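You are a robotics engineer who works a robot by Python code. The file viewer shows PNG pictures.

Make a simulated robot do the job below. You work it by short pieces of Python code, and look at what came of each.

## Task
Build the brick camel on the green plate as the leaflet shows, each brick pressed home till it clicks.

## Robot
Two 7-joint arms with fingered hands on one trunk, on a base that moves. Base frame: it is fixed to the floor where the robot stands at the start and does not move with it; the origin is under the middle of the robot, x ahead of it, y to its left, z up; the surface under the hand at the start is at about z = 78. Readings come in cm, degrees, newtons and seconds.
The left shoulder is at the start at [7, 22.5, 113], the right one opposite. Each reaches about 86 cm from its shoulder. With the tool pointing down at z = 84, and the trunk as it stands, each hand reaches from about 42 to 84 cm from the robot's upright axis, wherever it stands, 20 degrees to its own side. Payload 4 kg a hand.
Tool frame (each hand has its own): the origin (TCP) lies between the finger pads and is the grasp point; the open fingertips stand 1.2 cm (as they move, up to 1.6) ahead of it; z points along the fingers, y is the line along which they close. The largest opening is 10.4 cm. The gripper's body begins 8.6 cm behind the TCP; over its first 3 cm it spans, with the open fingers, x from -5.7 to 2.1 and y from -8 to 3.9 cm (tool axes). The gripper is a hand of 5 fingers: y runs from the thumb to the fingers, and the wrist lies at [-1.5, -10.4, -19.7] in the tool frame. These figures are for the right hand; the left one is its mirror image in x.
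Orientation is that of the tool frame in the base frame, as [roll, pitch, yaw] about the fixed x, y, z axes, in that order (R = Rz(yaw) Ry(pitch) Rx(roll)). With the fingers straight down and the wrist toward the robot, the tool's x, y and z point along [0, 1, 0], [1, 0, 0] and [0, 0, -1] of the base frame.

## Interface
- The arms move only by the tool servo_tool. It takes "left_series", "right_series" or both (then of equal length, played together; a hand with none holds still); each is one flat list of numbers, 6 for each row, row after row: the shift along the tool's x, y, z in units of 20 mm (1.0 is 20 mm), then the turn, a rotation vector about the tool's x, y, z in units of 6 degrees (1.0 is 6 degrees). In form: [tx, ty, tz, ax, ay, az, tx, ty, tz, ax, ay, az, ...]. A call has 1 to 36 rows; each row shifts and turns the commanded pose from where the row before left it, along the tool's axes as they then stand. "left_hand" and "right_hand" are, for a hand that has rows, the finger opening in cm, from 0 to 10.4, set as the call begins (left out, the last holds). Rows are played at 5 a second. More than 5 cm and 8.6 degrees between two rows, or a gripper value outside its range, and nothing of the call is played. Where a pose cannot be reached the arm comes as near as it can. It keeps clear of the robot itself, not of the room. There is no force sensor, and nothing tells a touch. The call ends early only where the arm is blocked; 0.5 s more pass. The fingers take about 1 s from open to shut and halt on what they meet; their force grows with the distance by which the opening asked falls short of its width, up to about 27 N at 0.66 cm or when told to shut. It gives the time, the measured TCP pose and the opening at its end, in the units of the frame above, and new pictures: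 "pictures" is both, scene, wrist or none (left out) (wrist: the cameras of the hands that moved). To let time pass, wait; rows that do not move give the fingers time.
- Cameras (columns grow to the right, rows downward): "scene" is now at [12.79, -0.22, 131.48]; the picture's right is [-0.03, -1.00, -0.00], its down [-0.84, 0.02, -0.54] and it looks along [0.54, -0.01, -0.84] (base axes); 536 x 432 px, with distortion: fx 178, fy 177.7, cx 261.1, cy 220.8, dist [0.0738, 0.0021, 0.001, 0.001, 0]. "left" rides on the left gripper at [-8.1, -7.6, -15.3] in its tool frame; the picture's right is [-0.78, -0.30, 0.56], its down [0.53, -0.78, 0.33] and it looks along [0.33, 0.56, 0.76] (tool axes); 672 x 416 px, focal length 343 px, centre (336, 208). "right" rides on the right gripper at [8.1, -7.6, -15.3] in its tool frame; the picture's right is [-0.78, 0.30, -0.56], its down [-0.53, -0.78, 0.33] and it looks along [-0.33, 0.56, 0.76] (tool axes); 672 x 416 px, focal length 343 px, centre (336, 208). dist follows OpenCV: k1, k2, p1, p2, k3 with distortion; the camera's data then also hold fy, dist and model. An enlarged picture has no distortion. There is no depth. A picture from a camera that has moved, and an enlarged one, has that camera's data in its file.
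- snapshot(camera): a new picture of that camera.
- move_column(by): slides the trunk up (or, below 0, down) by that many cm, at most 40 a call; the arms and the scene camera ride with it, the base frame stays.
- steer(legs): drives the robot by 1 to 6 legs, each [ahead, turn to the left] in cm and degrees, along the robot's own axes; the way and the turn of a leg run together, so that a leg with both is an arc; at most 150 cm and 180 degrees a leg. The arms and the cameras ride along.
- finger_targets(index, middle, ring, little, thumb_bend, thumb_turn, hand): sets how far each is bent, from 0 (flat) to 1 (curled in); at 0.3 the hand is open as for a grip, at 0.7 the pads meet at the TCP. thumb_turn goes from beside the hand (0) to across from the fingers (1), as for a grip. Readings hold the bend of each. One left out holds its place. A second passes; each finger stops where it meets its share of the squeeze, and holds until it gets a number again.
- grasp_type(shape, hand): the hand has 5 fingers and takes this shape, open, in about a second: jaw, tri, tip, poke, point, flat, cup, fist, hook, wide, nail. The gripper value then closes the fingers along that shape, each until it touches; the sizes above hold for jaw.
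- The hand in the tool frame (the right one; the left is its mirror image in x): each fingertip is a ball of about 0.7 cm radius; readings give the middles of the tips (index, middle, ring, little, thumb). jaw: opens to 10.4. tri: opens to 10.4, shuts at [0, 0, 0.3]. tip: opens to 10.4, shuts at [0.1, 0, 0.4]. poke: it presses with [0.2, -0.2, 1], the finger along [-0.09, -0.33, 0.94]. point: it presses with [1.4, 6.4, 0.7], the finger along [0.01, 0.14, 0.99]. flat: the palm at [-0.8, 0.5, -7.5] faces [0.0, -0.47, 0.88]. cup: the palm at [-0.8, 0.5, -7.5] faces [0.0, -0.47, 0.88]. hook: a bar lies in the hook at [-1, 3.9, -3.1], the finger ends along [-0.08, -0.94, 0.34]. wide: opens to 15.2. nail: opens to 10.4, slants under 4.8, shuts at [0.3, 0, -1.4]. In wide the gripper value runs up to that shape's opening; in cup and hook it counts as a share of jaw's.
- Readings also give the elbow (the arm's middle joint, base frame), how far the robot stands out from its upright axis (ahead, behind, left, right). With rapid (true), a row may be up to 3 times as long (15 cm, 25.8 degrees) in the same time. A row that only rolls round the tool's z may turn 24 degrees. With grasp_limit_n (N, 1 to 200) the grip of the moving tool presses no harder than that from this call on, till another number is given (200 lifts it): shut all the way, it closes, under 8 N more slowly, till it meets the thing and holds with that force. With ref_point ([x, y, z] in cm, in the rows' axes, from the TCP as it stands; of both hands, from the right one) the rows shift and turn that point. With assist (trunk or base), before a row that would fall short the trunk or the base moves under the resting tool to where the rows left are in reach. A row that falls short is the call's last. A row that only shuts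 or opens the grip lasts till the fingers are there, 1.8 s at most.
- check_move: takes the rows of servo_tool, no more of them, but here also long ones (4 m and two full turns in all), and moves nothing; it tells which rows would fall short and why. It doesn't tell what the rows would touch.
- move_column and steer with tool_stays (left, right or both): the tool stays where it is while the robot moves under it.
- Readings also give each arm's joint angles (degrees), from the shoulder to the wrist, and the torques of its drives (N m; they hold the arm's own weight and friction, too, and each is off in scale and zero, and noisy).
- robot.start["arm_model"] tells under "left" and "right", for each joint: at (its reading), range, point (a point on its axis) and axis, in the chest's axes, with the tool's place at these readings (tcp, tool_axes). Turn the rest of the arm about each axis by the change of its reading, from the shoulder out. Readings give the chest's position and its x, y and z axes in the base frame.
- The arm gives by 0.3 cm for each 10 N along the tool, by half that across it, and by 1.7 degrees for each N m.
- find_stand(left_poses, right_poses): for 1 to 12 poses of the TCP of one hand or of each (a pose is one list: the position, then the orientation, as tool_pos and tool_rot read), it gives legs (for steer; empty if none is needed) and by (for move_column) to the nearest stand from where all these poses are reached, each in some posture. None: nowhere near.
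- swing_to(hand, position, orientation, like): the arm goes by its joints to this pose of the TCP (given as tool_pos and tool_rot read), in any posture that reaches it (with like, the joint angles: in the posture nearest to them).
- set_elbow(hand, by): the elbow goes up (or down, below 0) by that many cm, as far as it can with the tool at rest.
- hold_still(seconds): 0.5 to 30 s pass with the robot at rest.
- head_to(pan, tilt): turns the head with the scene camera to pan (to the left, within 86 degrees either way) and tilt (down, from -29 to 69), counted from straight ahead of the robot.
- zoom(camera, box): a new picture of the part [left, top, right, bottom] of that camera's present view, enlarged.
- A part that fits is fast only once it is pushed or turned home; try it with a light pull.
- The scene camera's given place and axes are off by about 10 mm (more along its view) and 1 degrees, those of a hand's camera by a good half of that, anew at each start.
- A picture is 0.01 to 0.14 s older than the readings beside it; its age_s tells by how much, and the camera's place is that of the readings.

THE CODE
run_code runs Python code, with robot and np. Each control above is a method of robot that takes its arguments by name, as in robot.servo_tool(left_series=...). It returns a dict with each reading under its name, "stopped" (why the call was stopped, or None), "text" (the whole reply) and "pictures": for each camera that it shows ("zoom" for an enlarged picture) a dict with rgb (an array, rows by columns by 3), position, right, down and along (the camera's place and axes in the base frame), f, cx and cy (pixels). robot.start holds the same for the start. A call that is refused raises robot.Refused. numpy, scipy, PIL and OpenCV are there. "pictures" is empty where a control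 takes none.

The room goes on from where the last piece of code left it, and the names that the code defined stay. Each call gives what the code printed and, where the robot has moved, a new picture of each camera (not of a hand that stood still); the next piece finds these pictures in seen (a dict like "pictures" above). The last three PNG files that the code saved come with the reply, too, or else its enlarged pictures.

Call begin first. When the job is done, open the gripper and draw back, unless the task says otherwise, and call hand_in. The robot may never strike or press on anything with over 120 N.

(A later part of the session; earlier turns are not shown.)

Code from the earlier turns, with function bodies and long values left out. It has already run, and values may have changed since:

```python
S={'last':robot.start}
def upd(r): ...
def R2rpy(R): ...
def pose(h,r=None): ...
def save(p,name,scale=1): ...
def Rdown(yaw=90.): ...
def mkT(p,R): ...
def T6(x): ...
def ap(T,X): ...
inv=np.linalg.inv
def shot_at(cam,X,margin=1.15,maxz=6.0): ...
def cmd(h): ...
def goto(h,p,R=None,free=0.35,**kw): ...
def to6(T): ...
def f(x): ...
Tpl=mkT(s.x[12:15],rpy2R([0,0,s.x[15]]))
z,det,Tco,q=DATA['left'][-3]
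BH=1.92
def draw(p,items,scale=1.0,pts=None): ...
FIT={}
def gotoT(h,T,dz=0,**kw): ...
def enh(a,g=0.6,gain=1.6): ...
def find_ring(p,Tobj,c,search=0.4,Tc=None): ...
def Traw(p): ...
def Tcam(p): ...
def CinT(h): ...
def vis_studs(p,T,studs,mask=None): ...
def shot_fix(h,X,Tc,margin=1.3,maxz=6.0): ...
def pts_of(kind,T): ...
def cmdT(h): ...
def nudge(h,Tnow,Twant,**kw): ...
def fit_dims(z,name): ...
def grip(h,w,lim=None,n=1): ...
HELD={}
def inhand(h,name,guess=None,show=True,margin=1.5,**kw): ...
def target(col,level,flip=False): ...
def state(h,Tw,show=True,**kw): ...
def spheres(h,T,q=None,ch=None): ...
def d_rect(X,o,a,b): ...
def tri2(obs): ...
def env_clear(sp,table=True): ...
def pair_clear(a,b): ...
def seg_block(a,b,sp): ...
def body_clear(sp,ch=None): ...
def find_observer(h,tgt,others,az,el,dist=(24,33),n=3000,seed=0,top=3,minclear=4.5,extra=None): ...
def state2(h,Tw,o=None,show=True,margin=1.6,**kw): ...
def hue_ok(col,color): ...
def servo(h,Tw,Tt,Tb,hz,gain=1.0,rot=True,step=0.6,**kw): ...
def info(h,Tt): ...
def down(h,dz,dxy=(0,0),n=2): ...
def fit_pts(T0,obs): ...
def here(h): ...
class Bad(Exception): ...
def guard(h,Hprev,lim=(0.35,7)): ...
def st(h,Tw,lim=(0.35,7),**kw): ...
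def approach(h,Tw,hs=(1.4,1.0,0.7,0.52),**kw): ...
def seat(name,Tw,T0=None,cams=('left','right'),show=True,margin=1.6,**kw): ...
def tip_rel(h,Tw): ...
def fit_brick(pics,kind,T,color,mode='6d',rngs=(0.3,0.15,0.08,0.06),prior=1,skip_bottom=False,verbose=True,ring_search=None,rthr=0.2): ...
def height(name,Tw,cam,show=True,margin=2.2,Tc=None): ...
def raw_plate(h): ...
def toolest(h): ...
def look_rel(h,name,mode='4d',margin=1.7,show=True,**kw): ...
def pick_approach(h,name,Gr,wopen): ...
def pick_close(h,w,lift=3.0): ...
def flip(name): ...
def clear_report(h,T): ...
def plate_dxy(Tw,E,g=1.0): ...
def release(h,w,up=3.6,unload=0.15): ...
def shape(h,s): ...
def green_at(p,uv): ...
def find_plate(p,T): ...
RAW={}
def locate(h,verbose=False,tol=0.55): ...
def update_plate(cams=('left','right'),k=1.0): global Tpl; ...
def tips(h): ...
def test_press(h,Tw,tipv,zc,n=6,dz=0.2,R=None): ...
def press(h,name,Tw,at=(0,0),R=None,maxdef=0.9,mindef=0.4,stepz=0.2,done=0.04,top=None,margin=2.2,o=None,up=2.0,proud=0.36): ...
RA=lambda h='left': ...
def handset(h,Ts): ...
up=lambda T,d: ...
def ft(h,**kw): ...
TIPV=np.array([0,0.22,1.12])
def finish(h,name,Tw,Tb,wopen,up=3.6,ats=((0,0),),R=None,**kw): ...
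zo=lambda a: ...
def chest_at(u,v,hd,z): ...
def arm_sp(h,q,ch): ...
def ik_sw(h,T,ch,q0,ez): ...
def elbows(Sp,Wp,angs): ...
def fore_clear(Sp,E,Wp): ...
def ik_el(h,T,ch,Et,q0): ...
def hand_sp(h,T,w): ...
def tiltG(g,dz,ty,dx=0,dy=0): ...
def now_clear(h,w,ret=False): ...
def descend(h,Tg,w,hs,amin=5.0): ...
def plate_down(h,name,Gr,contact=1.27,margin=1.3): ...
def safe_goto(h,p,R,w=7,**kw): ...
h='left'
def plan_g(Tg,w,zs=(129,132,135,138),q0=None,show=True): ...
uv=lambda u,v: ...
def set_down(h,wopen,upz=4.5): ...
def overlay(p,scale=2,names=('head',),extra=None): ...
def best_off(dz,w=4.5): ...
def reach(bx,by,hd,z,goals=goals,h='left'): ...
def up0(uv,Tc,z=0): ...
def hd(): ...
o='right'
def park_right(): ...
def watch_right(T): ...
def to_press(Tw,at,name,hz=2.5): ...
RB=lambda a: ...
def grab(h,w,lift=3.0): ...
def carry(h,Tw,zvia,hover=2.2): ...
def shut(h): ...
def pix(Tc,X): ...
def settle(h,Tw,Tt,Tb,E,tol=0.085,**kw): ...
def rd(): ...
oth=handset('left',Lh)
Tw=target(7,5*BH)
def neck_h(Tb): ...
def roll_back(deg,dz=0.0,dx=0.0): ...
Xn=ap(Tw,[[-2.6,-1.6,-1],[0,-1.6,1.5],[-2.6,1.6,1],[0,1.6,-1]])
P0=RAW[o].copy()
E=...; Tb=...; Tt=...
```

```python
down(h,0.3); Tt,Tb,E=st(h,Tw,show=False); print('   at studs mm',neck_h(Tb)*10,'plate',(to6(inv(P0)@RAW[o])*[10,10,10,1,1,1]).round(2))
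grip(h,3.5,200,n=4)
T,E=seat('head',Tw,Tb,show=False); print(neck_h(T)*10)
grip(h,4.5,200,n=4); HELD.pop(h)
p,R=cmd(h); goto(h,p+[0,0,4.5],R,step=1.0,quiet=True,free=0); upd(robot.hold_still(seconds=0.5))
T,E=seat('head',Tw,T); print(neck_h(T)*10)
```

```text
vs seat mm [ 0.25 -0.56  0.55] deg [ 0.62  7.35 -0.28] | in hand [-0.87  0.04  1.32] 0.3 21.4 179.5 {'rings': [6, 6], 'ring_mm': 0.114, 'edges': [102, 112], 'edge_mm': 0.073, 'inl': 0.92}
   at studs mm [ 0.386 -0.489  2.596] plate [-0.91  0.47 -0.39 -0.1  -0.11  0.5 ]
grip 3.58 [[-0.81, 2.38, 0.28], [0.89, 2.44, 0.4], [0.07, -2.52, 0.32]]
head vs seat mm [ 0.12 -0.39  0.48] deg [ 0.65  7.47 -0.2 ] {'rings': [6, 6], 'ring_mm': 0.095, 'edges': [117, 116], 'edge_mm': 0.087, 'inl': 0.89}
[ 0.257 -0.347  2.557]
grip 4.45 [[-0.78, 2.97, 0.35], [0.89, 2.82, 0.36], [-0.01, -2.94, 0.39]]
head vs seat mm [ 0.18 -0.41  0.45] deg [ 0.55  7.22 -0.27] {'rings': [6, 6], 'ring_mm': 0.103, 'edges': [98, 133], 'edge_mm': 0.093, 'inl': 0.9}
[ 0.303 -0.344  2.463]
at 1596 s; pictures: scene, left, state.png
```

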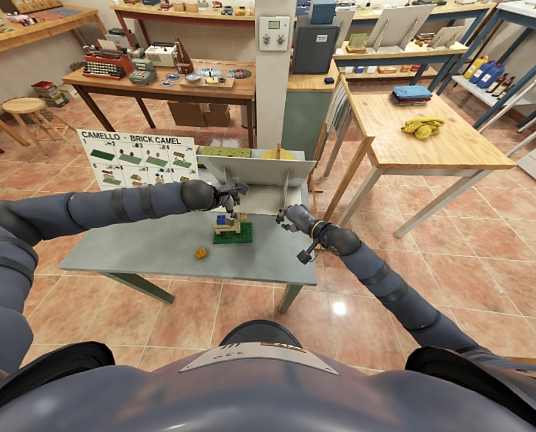

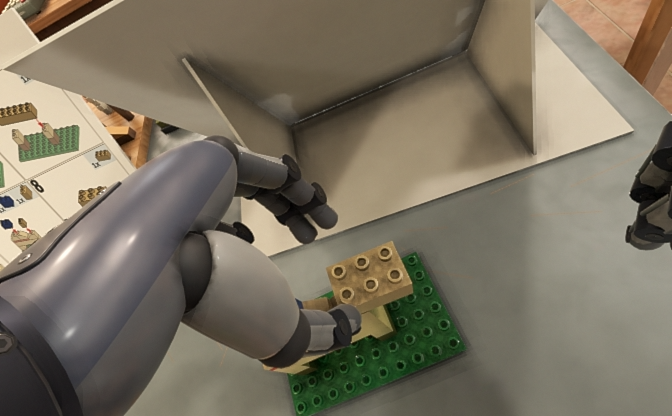

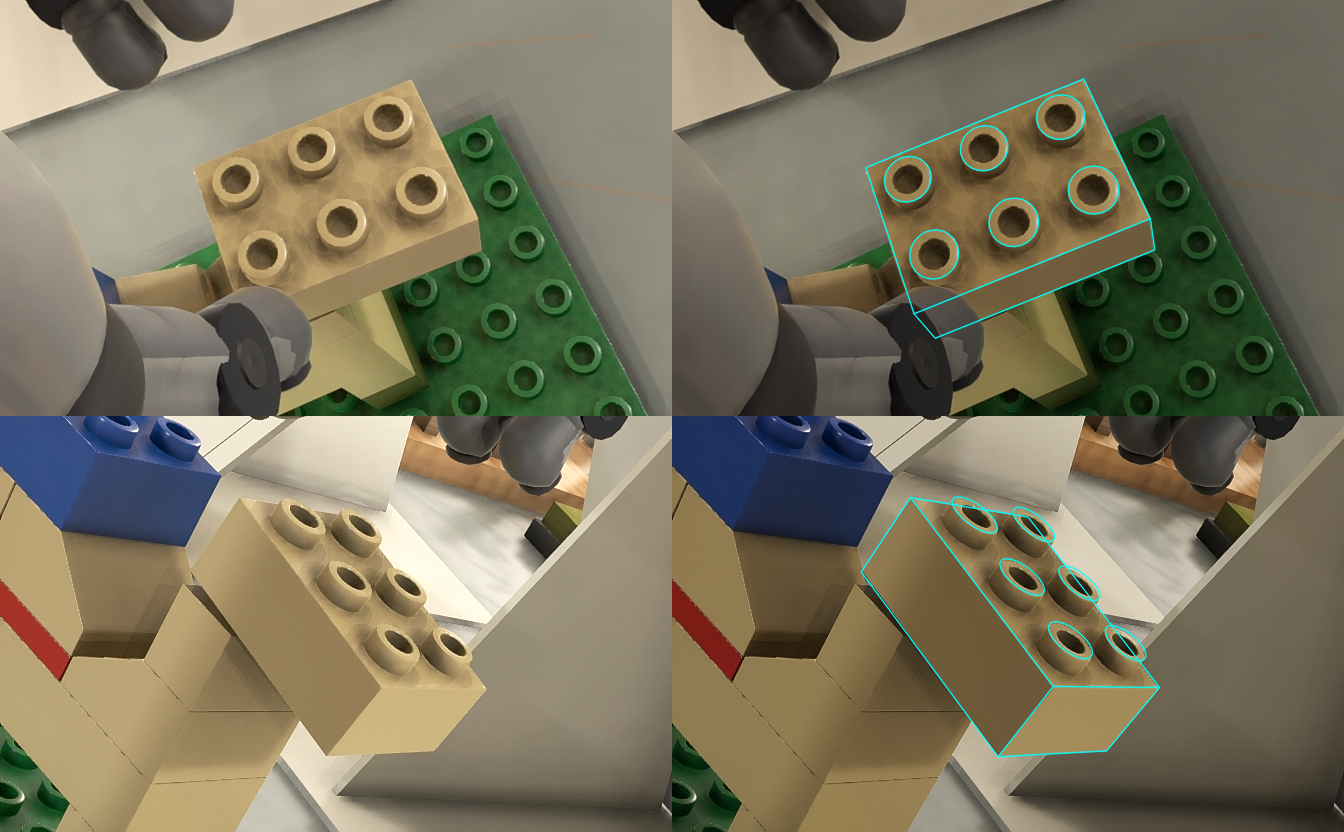

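```python
update_plate(k=0.7); Tw=target(7,5*BH)
shut(h)
at=np.array([-1.72,0.0]); Rp=RB(0)
to_press(Tw,at,'head',hz=1.5)
T,E=seat('head',Tw,Tw@T6(E),show=False)
zc=2.35+0.27
for z in (zc+1.0,zc+0.5,zc+0.15):
    Tc,Tt=here(h); Tg=mkT([0,0,0],Rp); Tg[:3,3]=ap(Tw,[at[0],at[1],z])[0]-Rp@TIPV
    nudge(h,Tt,Tg,step=0.8,quiet=True,extra=1); upd(robot.hold_still(seconds=0.5))
Tc,Tt=here(h); base=(Tt[:3,3]-cmd(h)[0])[2]; t=ap(inv(Tw)@Tt,TIPV)[0]; tq0=S['last'][h+'_joint torques'][0]; print(t)
def track(T):
    z=shot_fix(o,pts_of('2x3',T),locate(o),1.7); best=None
    for k in (0,0.5,1.0):
        g=Tw@T6(to6(inv(Tw)@T)*(1-k))
        T2=fit_brick([z],'2x3',g,'tan','zt',verbose=False,prior=3,rngs=(0.15,0.08,0.06)); i=FIT['info']; sc=sum(i['edges'])*i['inl']+10*sum(i['rings'])
        if best is None or sc>best[0]: best=(sc,T2,i)
    save(np.hstack([enh(z['rgb'],0.8,1.2),draw(z,[('2x3',best[1])])]),'state.png'); return best[1],best[2]
de=0
try:
    for i in range(8):
        down(h,0.16,dxy=(at-t[:2])*0.5 if i<1 else (0,0)); Tc,Tt=here(h); t=ap(inv(Tw)@Tt,TIPV)[0]; de=(Tt[:3,3]-cmd(h)[0])[2]-base
        T,i_=track(T); E=to6(inv(Tw)@T)
        print('tip',t.round(2),'give %.1f dtq %.1f'%(de*10,S['last'][h+'_joint torques'][0]-tq0),'studs mm %.2f'%(neck_h(T)[2]*10),'tilt',E[3:5].round(1),i_)
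        if np.abs(E[3:5]).max()>10 or np.hypot(*(t[:2]-at))>0.45 or de>0.65: break
finally:
    down(h,-(max(de,0)+0.3),n=3); p,R_=cmd(h); goto(h,p+[0,0,2.5],R_,step=1.0,quiet=True,free=0); upd(robot.hold_still(seconds=0.5))
T,E=seat('head',Tw,T); print(neck_h(T)*10)
```

```text
plate [ 37.072 -12.673  78.946] -96.6 spread [0.004 0.015 0.013] moved [0.086 0.03 ] 0.61
grip 1.22 [[-0.94, 1.53, 0.4], [0.96, 1.51, 0.41], [-0.04, -1.53, 0.33]]
grip 0.0 [[-0.89, 0.33, 0.47], [0.83, 0.39, 0.36], [0.04, -0.32, 0.31]]
ik 0.00 [ 58.  37. -61.  90.  92. -72. -43.] {'s2face': 8.7, 's2back': 7.5, 's1face': 20.7, 'roofL': 39.6, 'roofR': 39.7, 'ridge': 38.5, 'gbase': 38.2, 'ridge2': 38.5, 'table': 14.1} other 10.1
   z 93.8 q [77, 41, -89, 90, 108, -56, -45] elbow [ 24.  21. 118.] arm {} hand {}
head vs seat mm [-0.46  0.28 -0.19] deg [ 0.11  7.29 -0.25] {'rings': [3, 6], 'ring_mm': 0.155, 'edges': [113, 131], 'edge_mm': 0.129, 'inl': 0.87}
[-1.773 -0.053  2.74 ]
tip [-1.77 -0.03  2.66] give 0.8 dtq -0.8 studs mm 2.05 tilt [0.2 7.7] {'rings': [5], 'ring_mm': 0.097, 'edges': [124], 'edge_mm': 0.085, 'inl': 0.94}
tip [-1.7  -0.06  2.62] give 2.0 dtq -1.3 studs mm 1.96 tilt [0.7 9.1] {'rings': [4], 'ring_mm': 0.091, 'edges': [126], 'edge_mm': 0.09, 'inl': 0.92}
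tip [-1.64 -0.02  2.57] give 3.1 dtq -2.2 studs mm 1.57 tilt [ 0.3 10.5] {'rings': [5], 'ring_mm': 0.084, 'edges': [125], 'edge_mm': 0.107, 'inl': 0.94}
head vs seat mm [-0.7   0.47 -1.45] deg [ 0.34  9.15 -0.4 ] {'rings': [5, 6], 'ring_mm': 0.102, 'edges': [121, 130], 'edge_mm': 0.114, 'inl': 0.92}
[-0.496  0.57   1.094]
at 1643 s; pictures: scene, left, state.png
```

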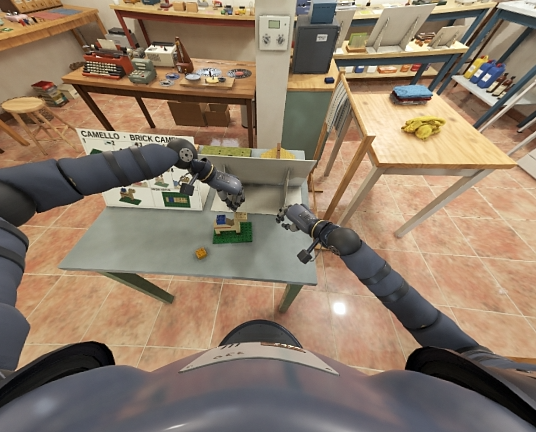

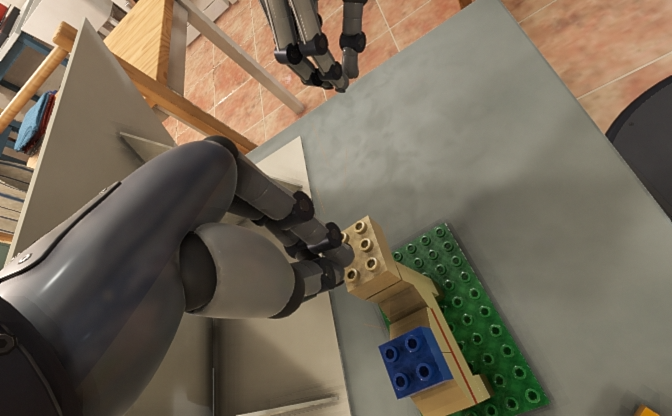

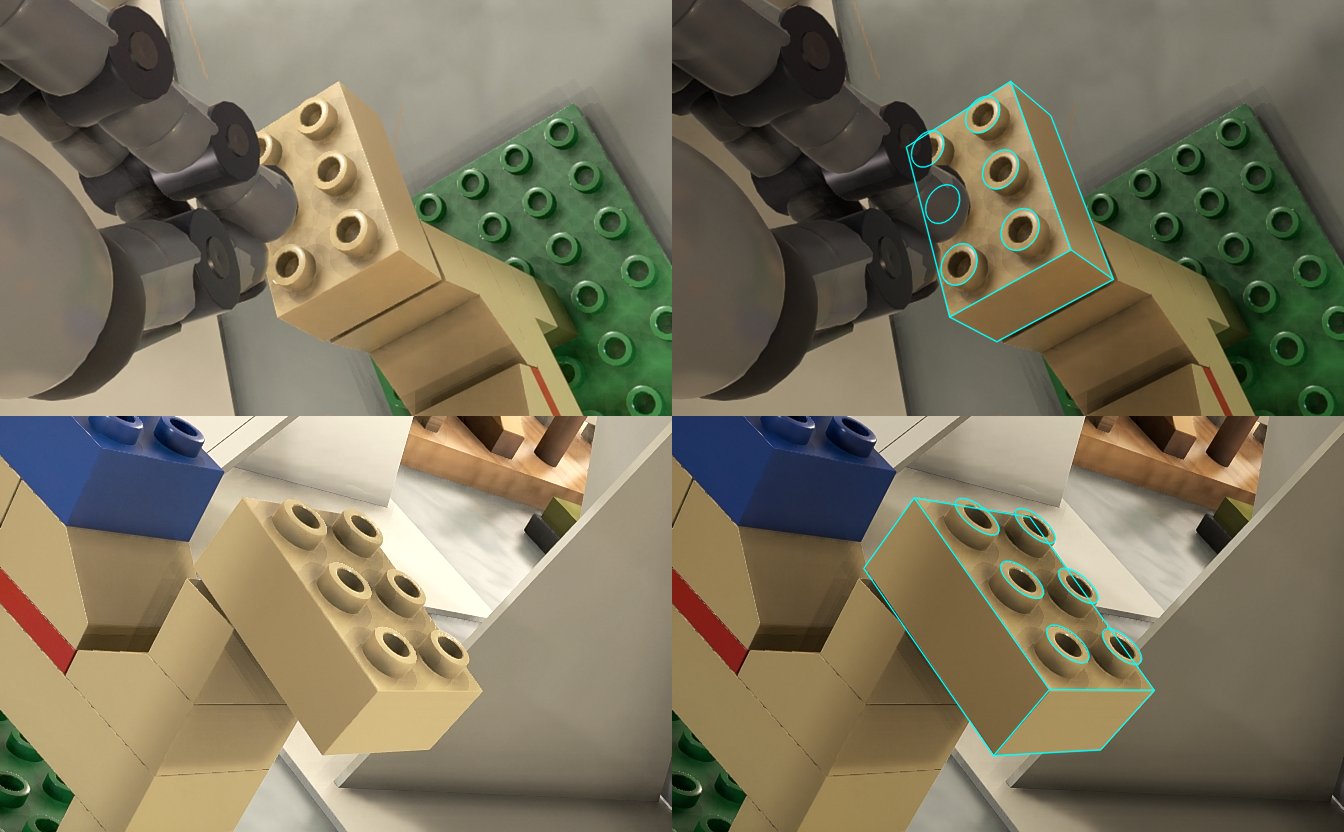

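```python
update_plate(k=0.7); Tw=target(7,5*BH); T=Tw@T6(E)
at=np.array([-1.55,0.0]); zc=2.35+0.17
for z in (zc+1.0,zc+0.5,zc+0.15):
    Tc,Tt=here(h); Tg=mkT([0,0,0],Rp); Tg[:3,3]=ap(Tw,[at[0],at[1],z])[0]-Rp@TIPV
    nudge(h,Tt,Tg,step=0.8,quiet=True,extra=1); upd(robot.hold_still(seconds=0.5))
Tc,Tt=here(h); base=(Tt[:3,3]-cmd(h)[0])[2]; t=ap(inv(Tw)@Tt,TIPV)[0]; tq0=S['last'][h+'_joint torques'][0]; print(t)
de=0
try:
    for i in range(9):
        dx=0 if de<0.1 else (-0.13 if E[4]>1.5 else -0.02)
        down(h,0.15,dxy=(dx,0)); Tc,Tt=here(h); t=ap(inv(Tw)@Tt,TIPV)[0]; de=(Tt[:3,3]-cmd(h)[0])[2]-base
        T,i_=track(T); E=to6(inv(Tw)@T)
        print('tip',t.round(2),'give %.1f dtq %.1f'%(de*10,S['last'][h+'_joint torques'][0]-tq0),'studs mm %.2f'%(neck_h(T)[2]*10),'tilt',E[3:5].round(1),i_)
        if np.abs(E[3:5]).max()>12 or t[0]<-2.2 or t[0]>-1.25 or abs(t[1])>0.4 or de>0.7: break
finally:
    down(h,-(max(de,0)+0.3),n=3); p,R_=cmd(h); goto(h,p+[0,0,2.5],R_,step=1.0,quiet=True,free=0); upd(robot.hold_still(seconds=0.5))
T,E=seat('head',Tw,T); print(neck_h(T)*10)
```

```text
plate [ 37.1   -12.626  79.016] -96.54 spread [0.001 0.017 0.002] moved [0.055 0.056] 0.25
[-1.65   0.011  2.589]
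tip [-1.64  0.03  2.56] give 1.2 dtq -1.2 studs mm 1.36 tilt [0.3 9.7] {'rings': [5], 'ring_mm': 0.065, 'edges': [122], 'edge_mm': 0.085, 'inl': 0.95}
tip [-1.71  0.01  2.55] give 2.6 dtq -2.0 studs mm 1.21 tilt [0.7 7.1] {'rings': [5], 'ring_mm': 0.072, 'edges': [126], 'edge_mm': 0.082, 'inl': 0.94}
tip [-1.82 -0.03  2.51] give 3.7 dtq -2.5 studs mm 0.77 tilt [1.1 3.6] {'rings': [4], 'ring_mm': 0.056, 'edges': [129], 'edge_mm': 0.132, 'inl': 0.92}
tip [-1.93 -0.01  2.43] give 4.4 dtq -4.3 studs mm -0.01 tilt [-0.   0.1] {'rings': [4], 'ring_mm': 0.153, 'edges': [136], 'edge_mm': 0.097, 'inl': 0.83}
tip [-1.81 -0.03  2.41] give 5.7 dtq -5.2 studs mm -0.00 tilt [-0.1  0.3] {'rings': [4], 'ring_mm': 0.114, 'edges': [135], 'edge_mm': 0.113, 'inl': 0.82}
tip [-1.82 -0.07  2.41] give 7.2 dtq -5.7 studs mm -0.04 tilt [0.3 0.1] {'rings': [4], 'ring_mm': 0.142, 'edges': [132], 'edge_mm': 0.119, 'inl': 0.86}
head vs seat mm [-0.1   0.24 -0.04] deg [ 0.46 -0.16 -0.52] {'rings': [4, 6], 'ring_mm': 0.085, 'edges': [111, 135], 'edge_mm': 0.095, 'inl': 0.91}
[-0.096  0.385 -0.083]
at 1698 s; pictures: scene, left, state.png
```

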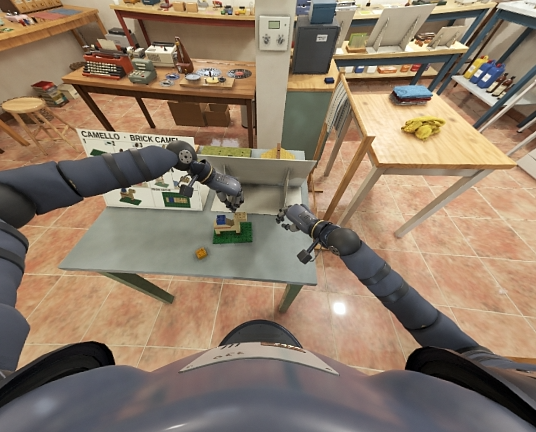

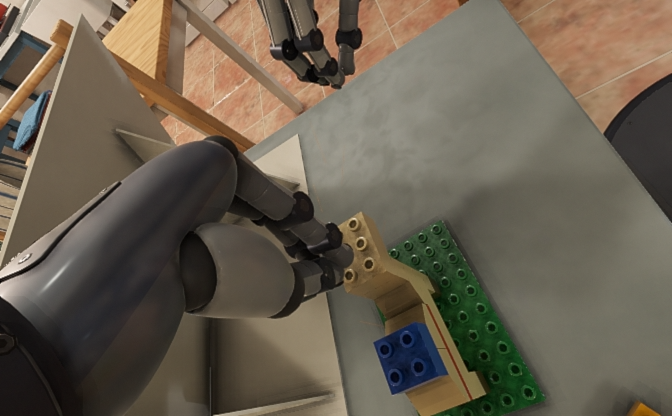

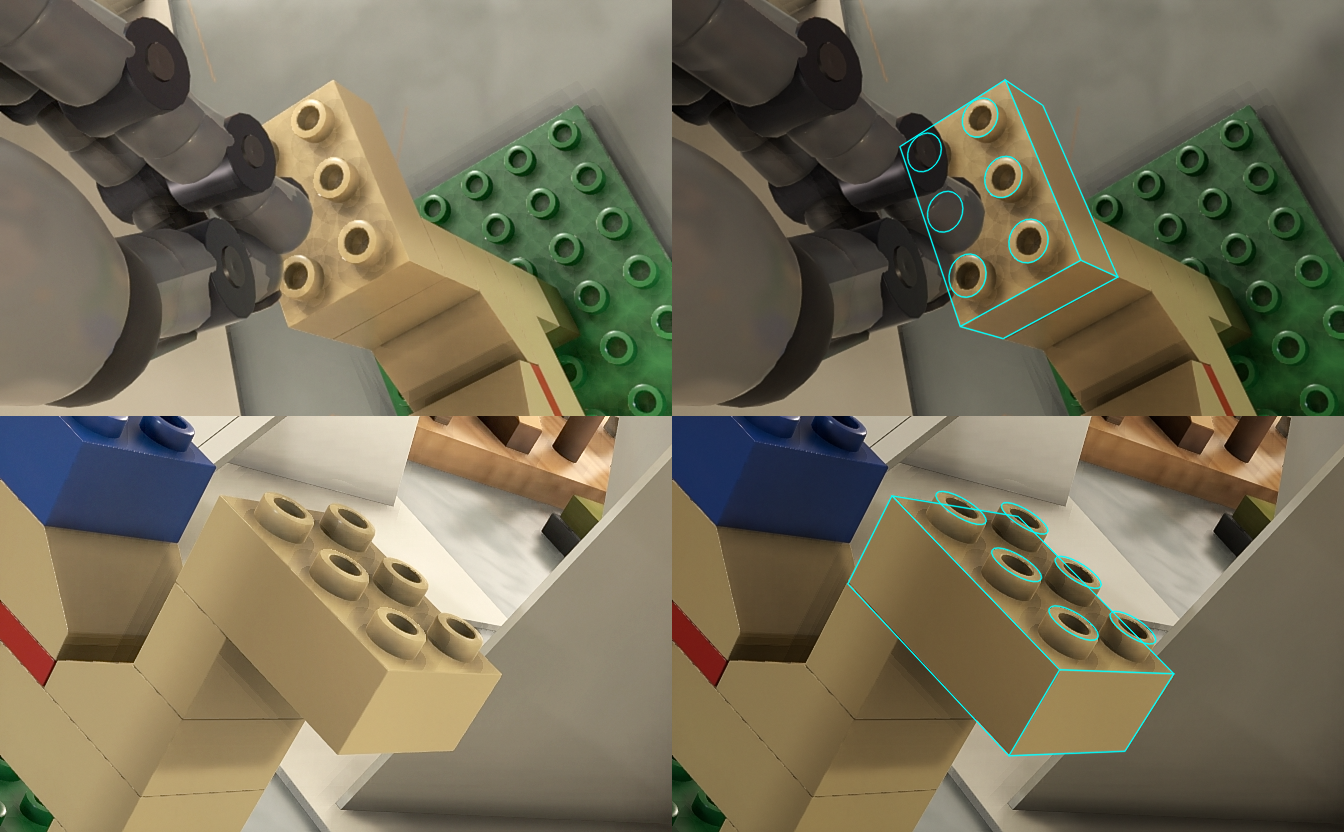

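```python
p,R=cmd(h); safe_goto(h,[p[0]-2,p[1]+3,99],R,w=0.5,step=2.0)
safe_goto(h,[33,8,99],Rdown(10),w=0.5,step=3); upd(robot.hold_still(seconds=0.5))
update_plate(k=0.7)
Xall=ap(Tpl,[[x,y,z] for x in(-6.6,6.6) for y in(-1.6,1.6) for z in (-0.5,11.6)])
Tco=locate(o)
save(shot_fix(o,Xall,Tco,1.05),'a.png',2)
Xlo=ap(Tpl,[[x,y,z] for x in(-6.6,3.4) for y in(-1.6,1.6) for z in (-0.5,4)])
save(shot_fix(o,Xlo,Tco,1.05),'b.png',2)
oth=np.vstack([spheres(o,mkT(*pose(o)),S['last'][o+'_joint angles']),np.c_[ap(Tpl,[[x,0,z] for x in(-5,-2,1,4,6) for z in (2,6,10)]),np.full(15,2.8)]])
res=find_observer('left',ap(Tpl,[0,0,5])[0],oth,az=(25,60),el=(15,40),dist=(20,30),n=2500,top=4,minclear=4.0)
```

```text
z 99.0 q [82, 50, -88, 102, 107, -57, -41] elbow [ 22.  25. 121.] arm {} hand {}
   z 99.0 q [76, 82, -83, 110, 113, -57, -50] elbow [  8.  37. 122.] arm {} hand {}
Traceback (most recent call last):
  File "code191", line 3, in <module>
    update_plate(k=0.7)
    ~~~~~~~~~~~~^^^^^^^
  File "code60", line 41, in update_plate
    for h in cams: locate(h,tol=9)
                   ~~~~~~^^^^^^^^^
  File "code60", line 33, in locate
    if T is None: raise Bad('plate not found by '+h)
                  ^^^^^^^^^^^^^^^^^^^^^^^^^^^^^^^^^^
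Bad: plate not found by left
at 1705 s; pictures: scene, left
```

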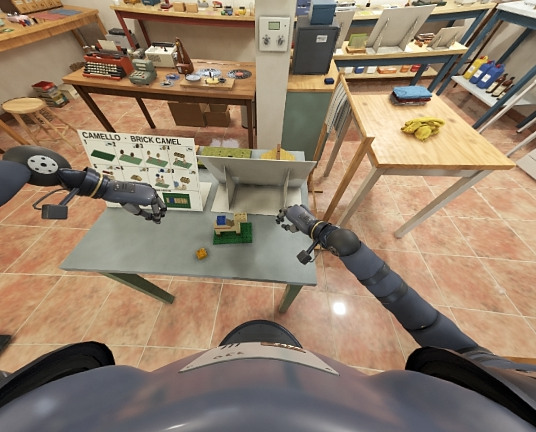

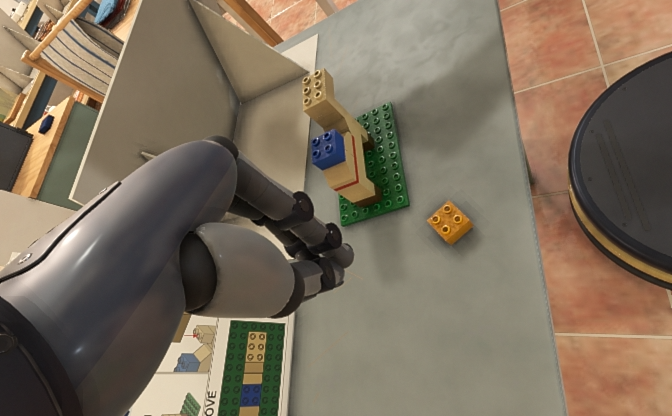

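```python
Xall=ap(Tpl,[[x,y,z] for x in(-6.6,6.6) for y in(-1.6,1.6) for z in (-0.5,11.6)])
Tco=locate(o)
save(shot_fix(o,Xall,Tco,1.05),'a.png',2)
Xlo=ap(Tpl,[[x,y,z] for x in(-6.6,3.4) for y in(-1.6,1.6) for z in (-0.5,4)])
save(shot_fix(o,Xlo,Tco,1.05),'b.png',2)
save(shot_at('left',Xall,1.05),'c.png',2)
oth=np.vstack([spheres(o,mkT(*pose(o)),S['last'][o+'_joint angles']),np.c_[ap(Tpl,[[x,0,z] for x in(-5,-2,1,4,6) for z in (2,6,10)]),np.full(15,2.8)]])
res=find_observer('left',ap(Tpl,[0,0,5])[0],oth,az=(30,62),el=(15,45),dist=(20,32),n=3000,top=4,minclear=4.0)
```

```text
[ 40.1 -13.1 100.6] [-174.  -60.  -92.] cam [ 47.2   4.8 101.3] clear 6.0 7.4 [  63.   39.  -63.   68.  132.  -92. -163.]
[40.2  5.6 88.5] [-119.   22.   96.] cam [ 50.    4.1 105.1] clear 5.4 6.9 [ 73.  42. -96.  48. 120. -86.  12.]
[42.1  4.2 88.7] [-120.   28.   91.] cam [ 51.5   3.7 105.5] clear 4.2 5.7 [ 72.  34. -92.  34. 121. -91.   1.]
[37.   6.  90.2] [-115.   15.  120.] cam [ 48.3   7.4 105.8] clear 7.0 8.5 [  76.   57. -100.   71.  122.  -75.   41.]
at 1711 s; pictures: a.png, b.png, c.png
```

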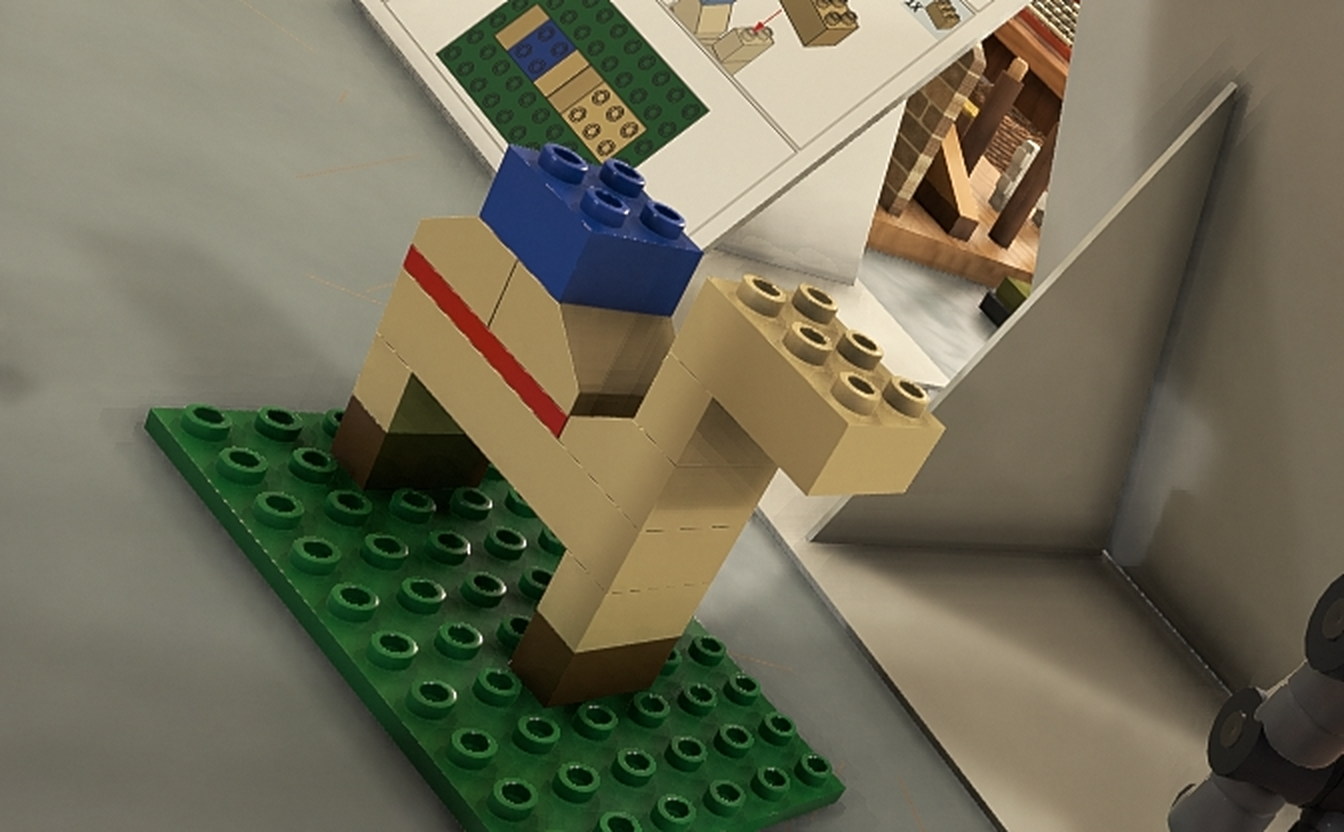

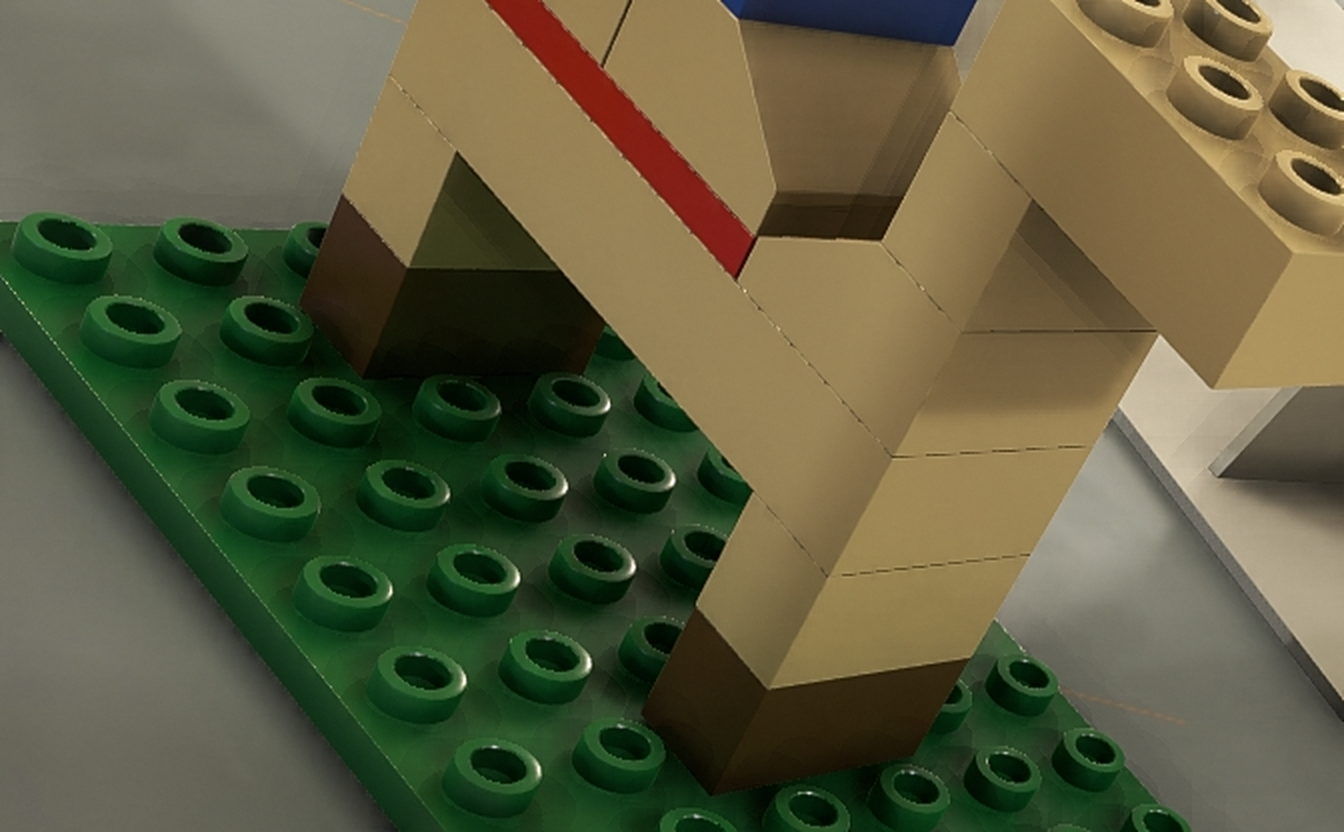

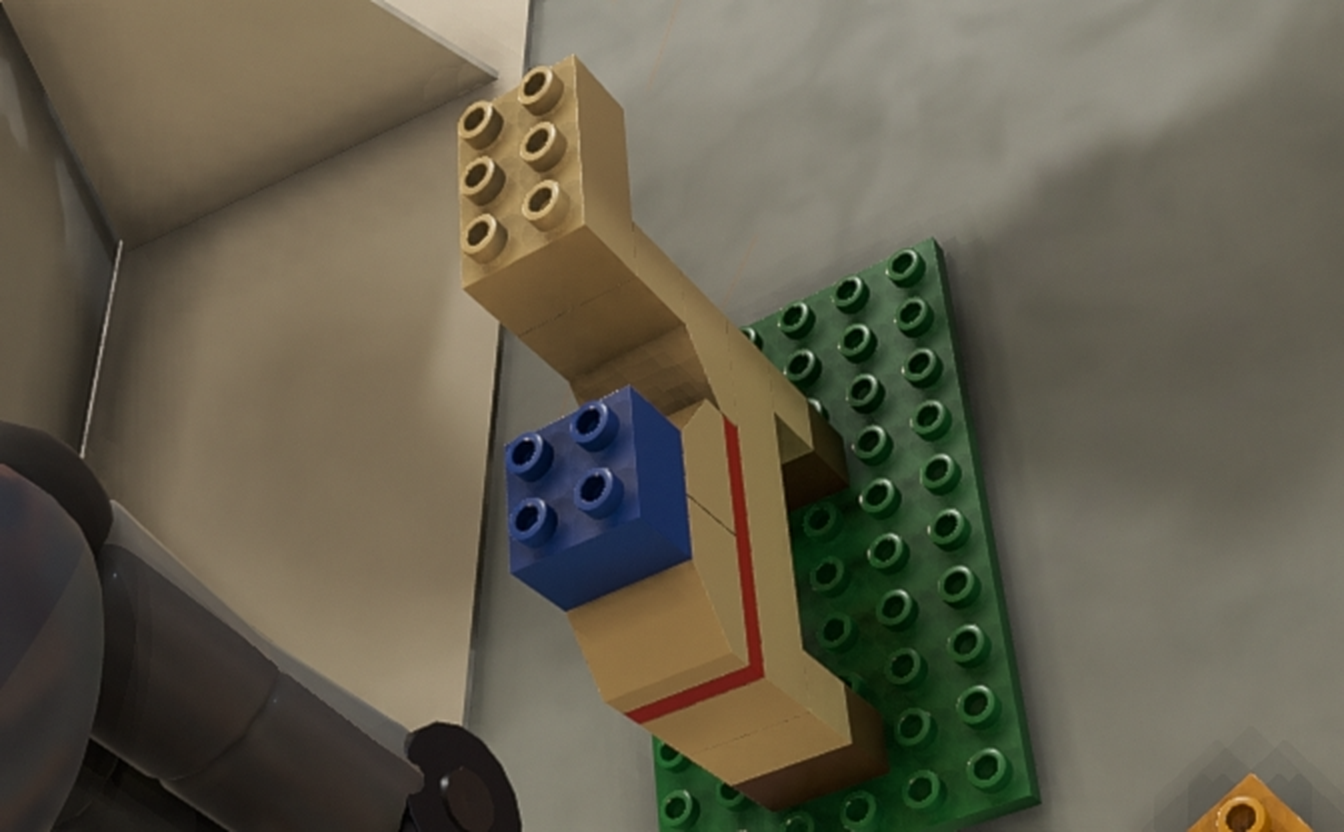

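```python
park_right()
safe_goto(h,[26,22,106],Rdown(60),w=8,step=3)
for hh in ('left','right'):
    grip(hh,8,200,n=5)
upd(robot.hold_still(seconds=3))
save(shot_at('scene',np.vstack([Xall,ap(Tpl,[[x,y,0] for x in(-9,9) for y in (-5,5)])]),1.3),'a.png',2)
save(shot_at('scene',np.array([[35,40,78],[13,-36,78],[90,-55,80],[100,35,80],[76,38,104]]),1.1),'b.png',2)
for hh in ('left','right'): print(hh,pose(hh)[0],S['last'][hh+'_gripper_width'])
```

```text
z 106.2 q [83, 116, -81, 128, 99, -54, -9] elbow [-12.  38. 126.] arm {} hand {}
grip 8.17 [[-0.82, 4.75, 0.42], [0.86, 4.71, 0.4], [0.02, -4.85, 0.3]]
grip 7.83 [[0.93, 4.66, 0.4], [-0.9, 4.73, 0.44], [-0.13, -4.83, 0.32]]
left [ 26.25  21.8  106.17] 8.17
right [ 15.06 -55.98 101.9 ] 7.83
at 1727 s; pictures: scene, right, left, a.png, b.png
```

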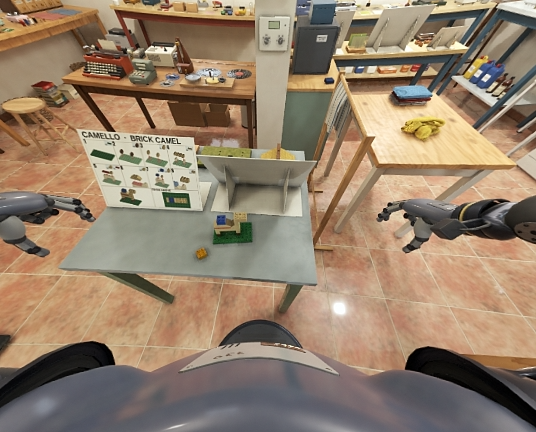

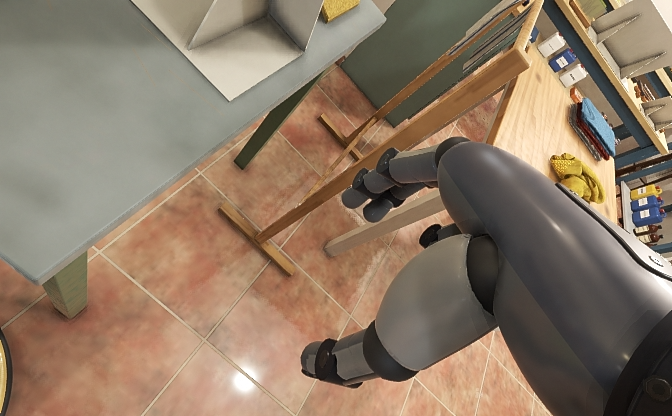

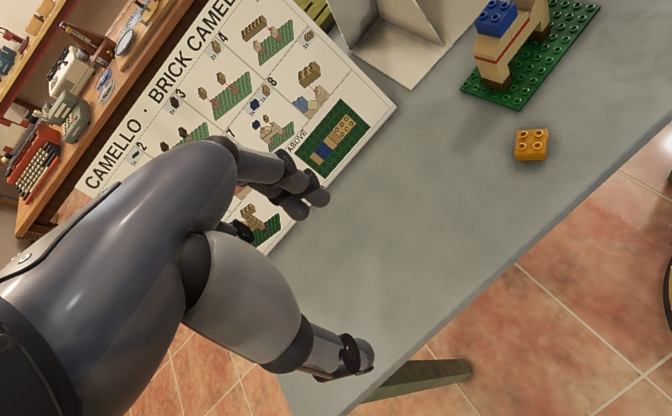

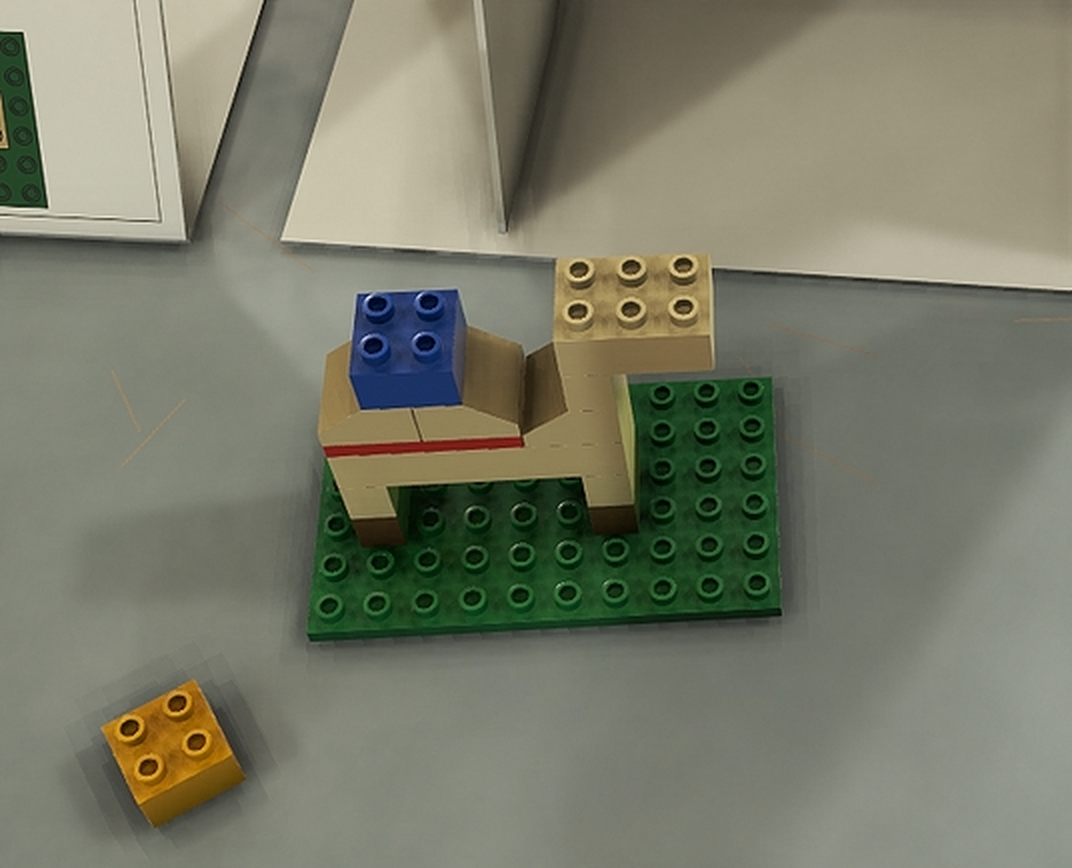

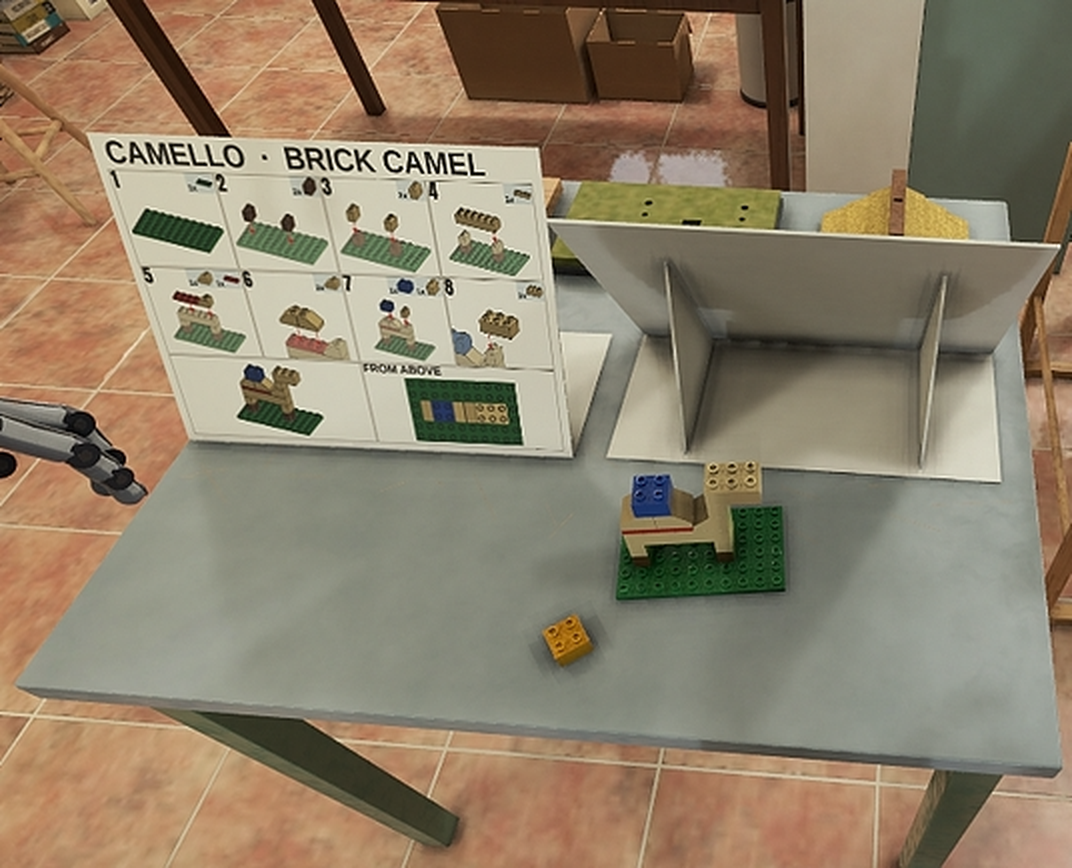

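Request:
hand_in()

```text
Handed in.
```

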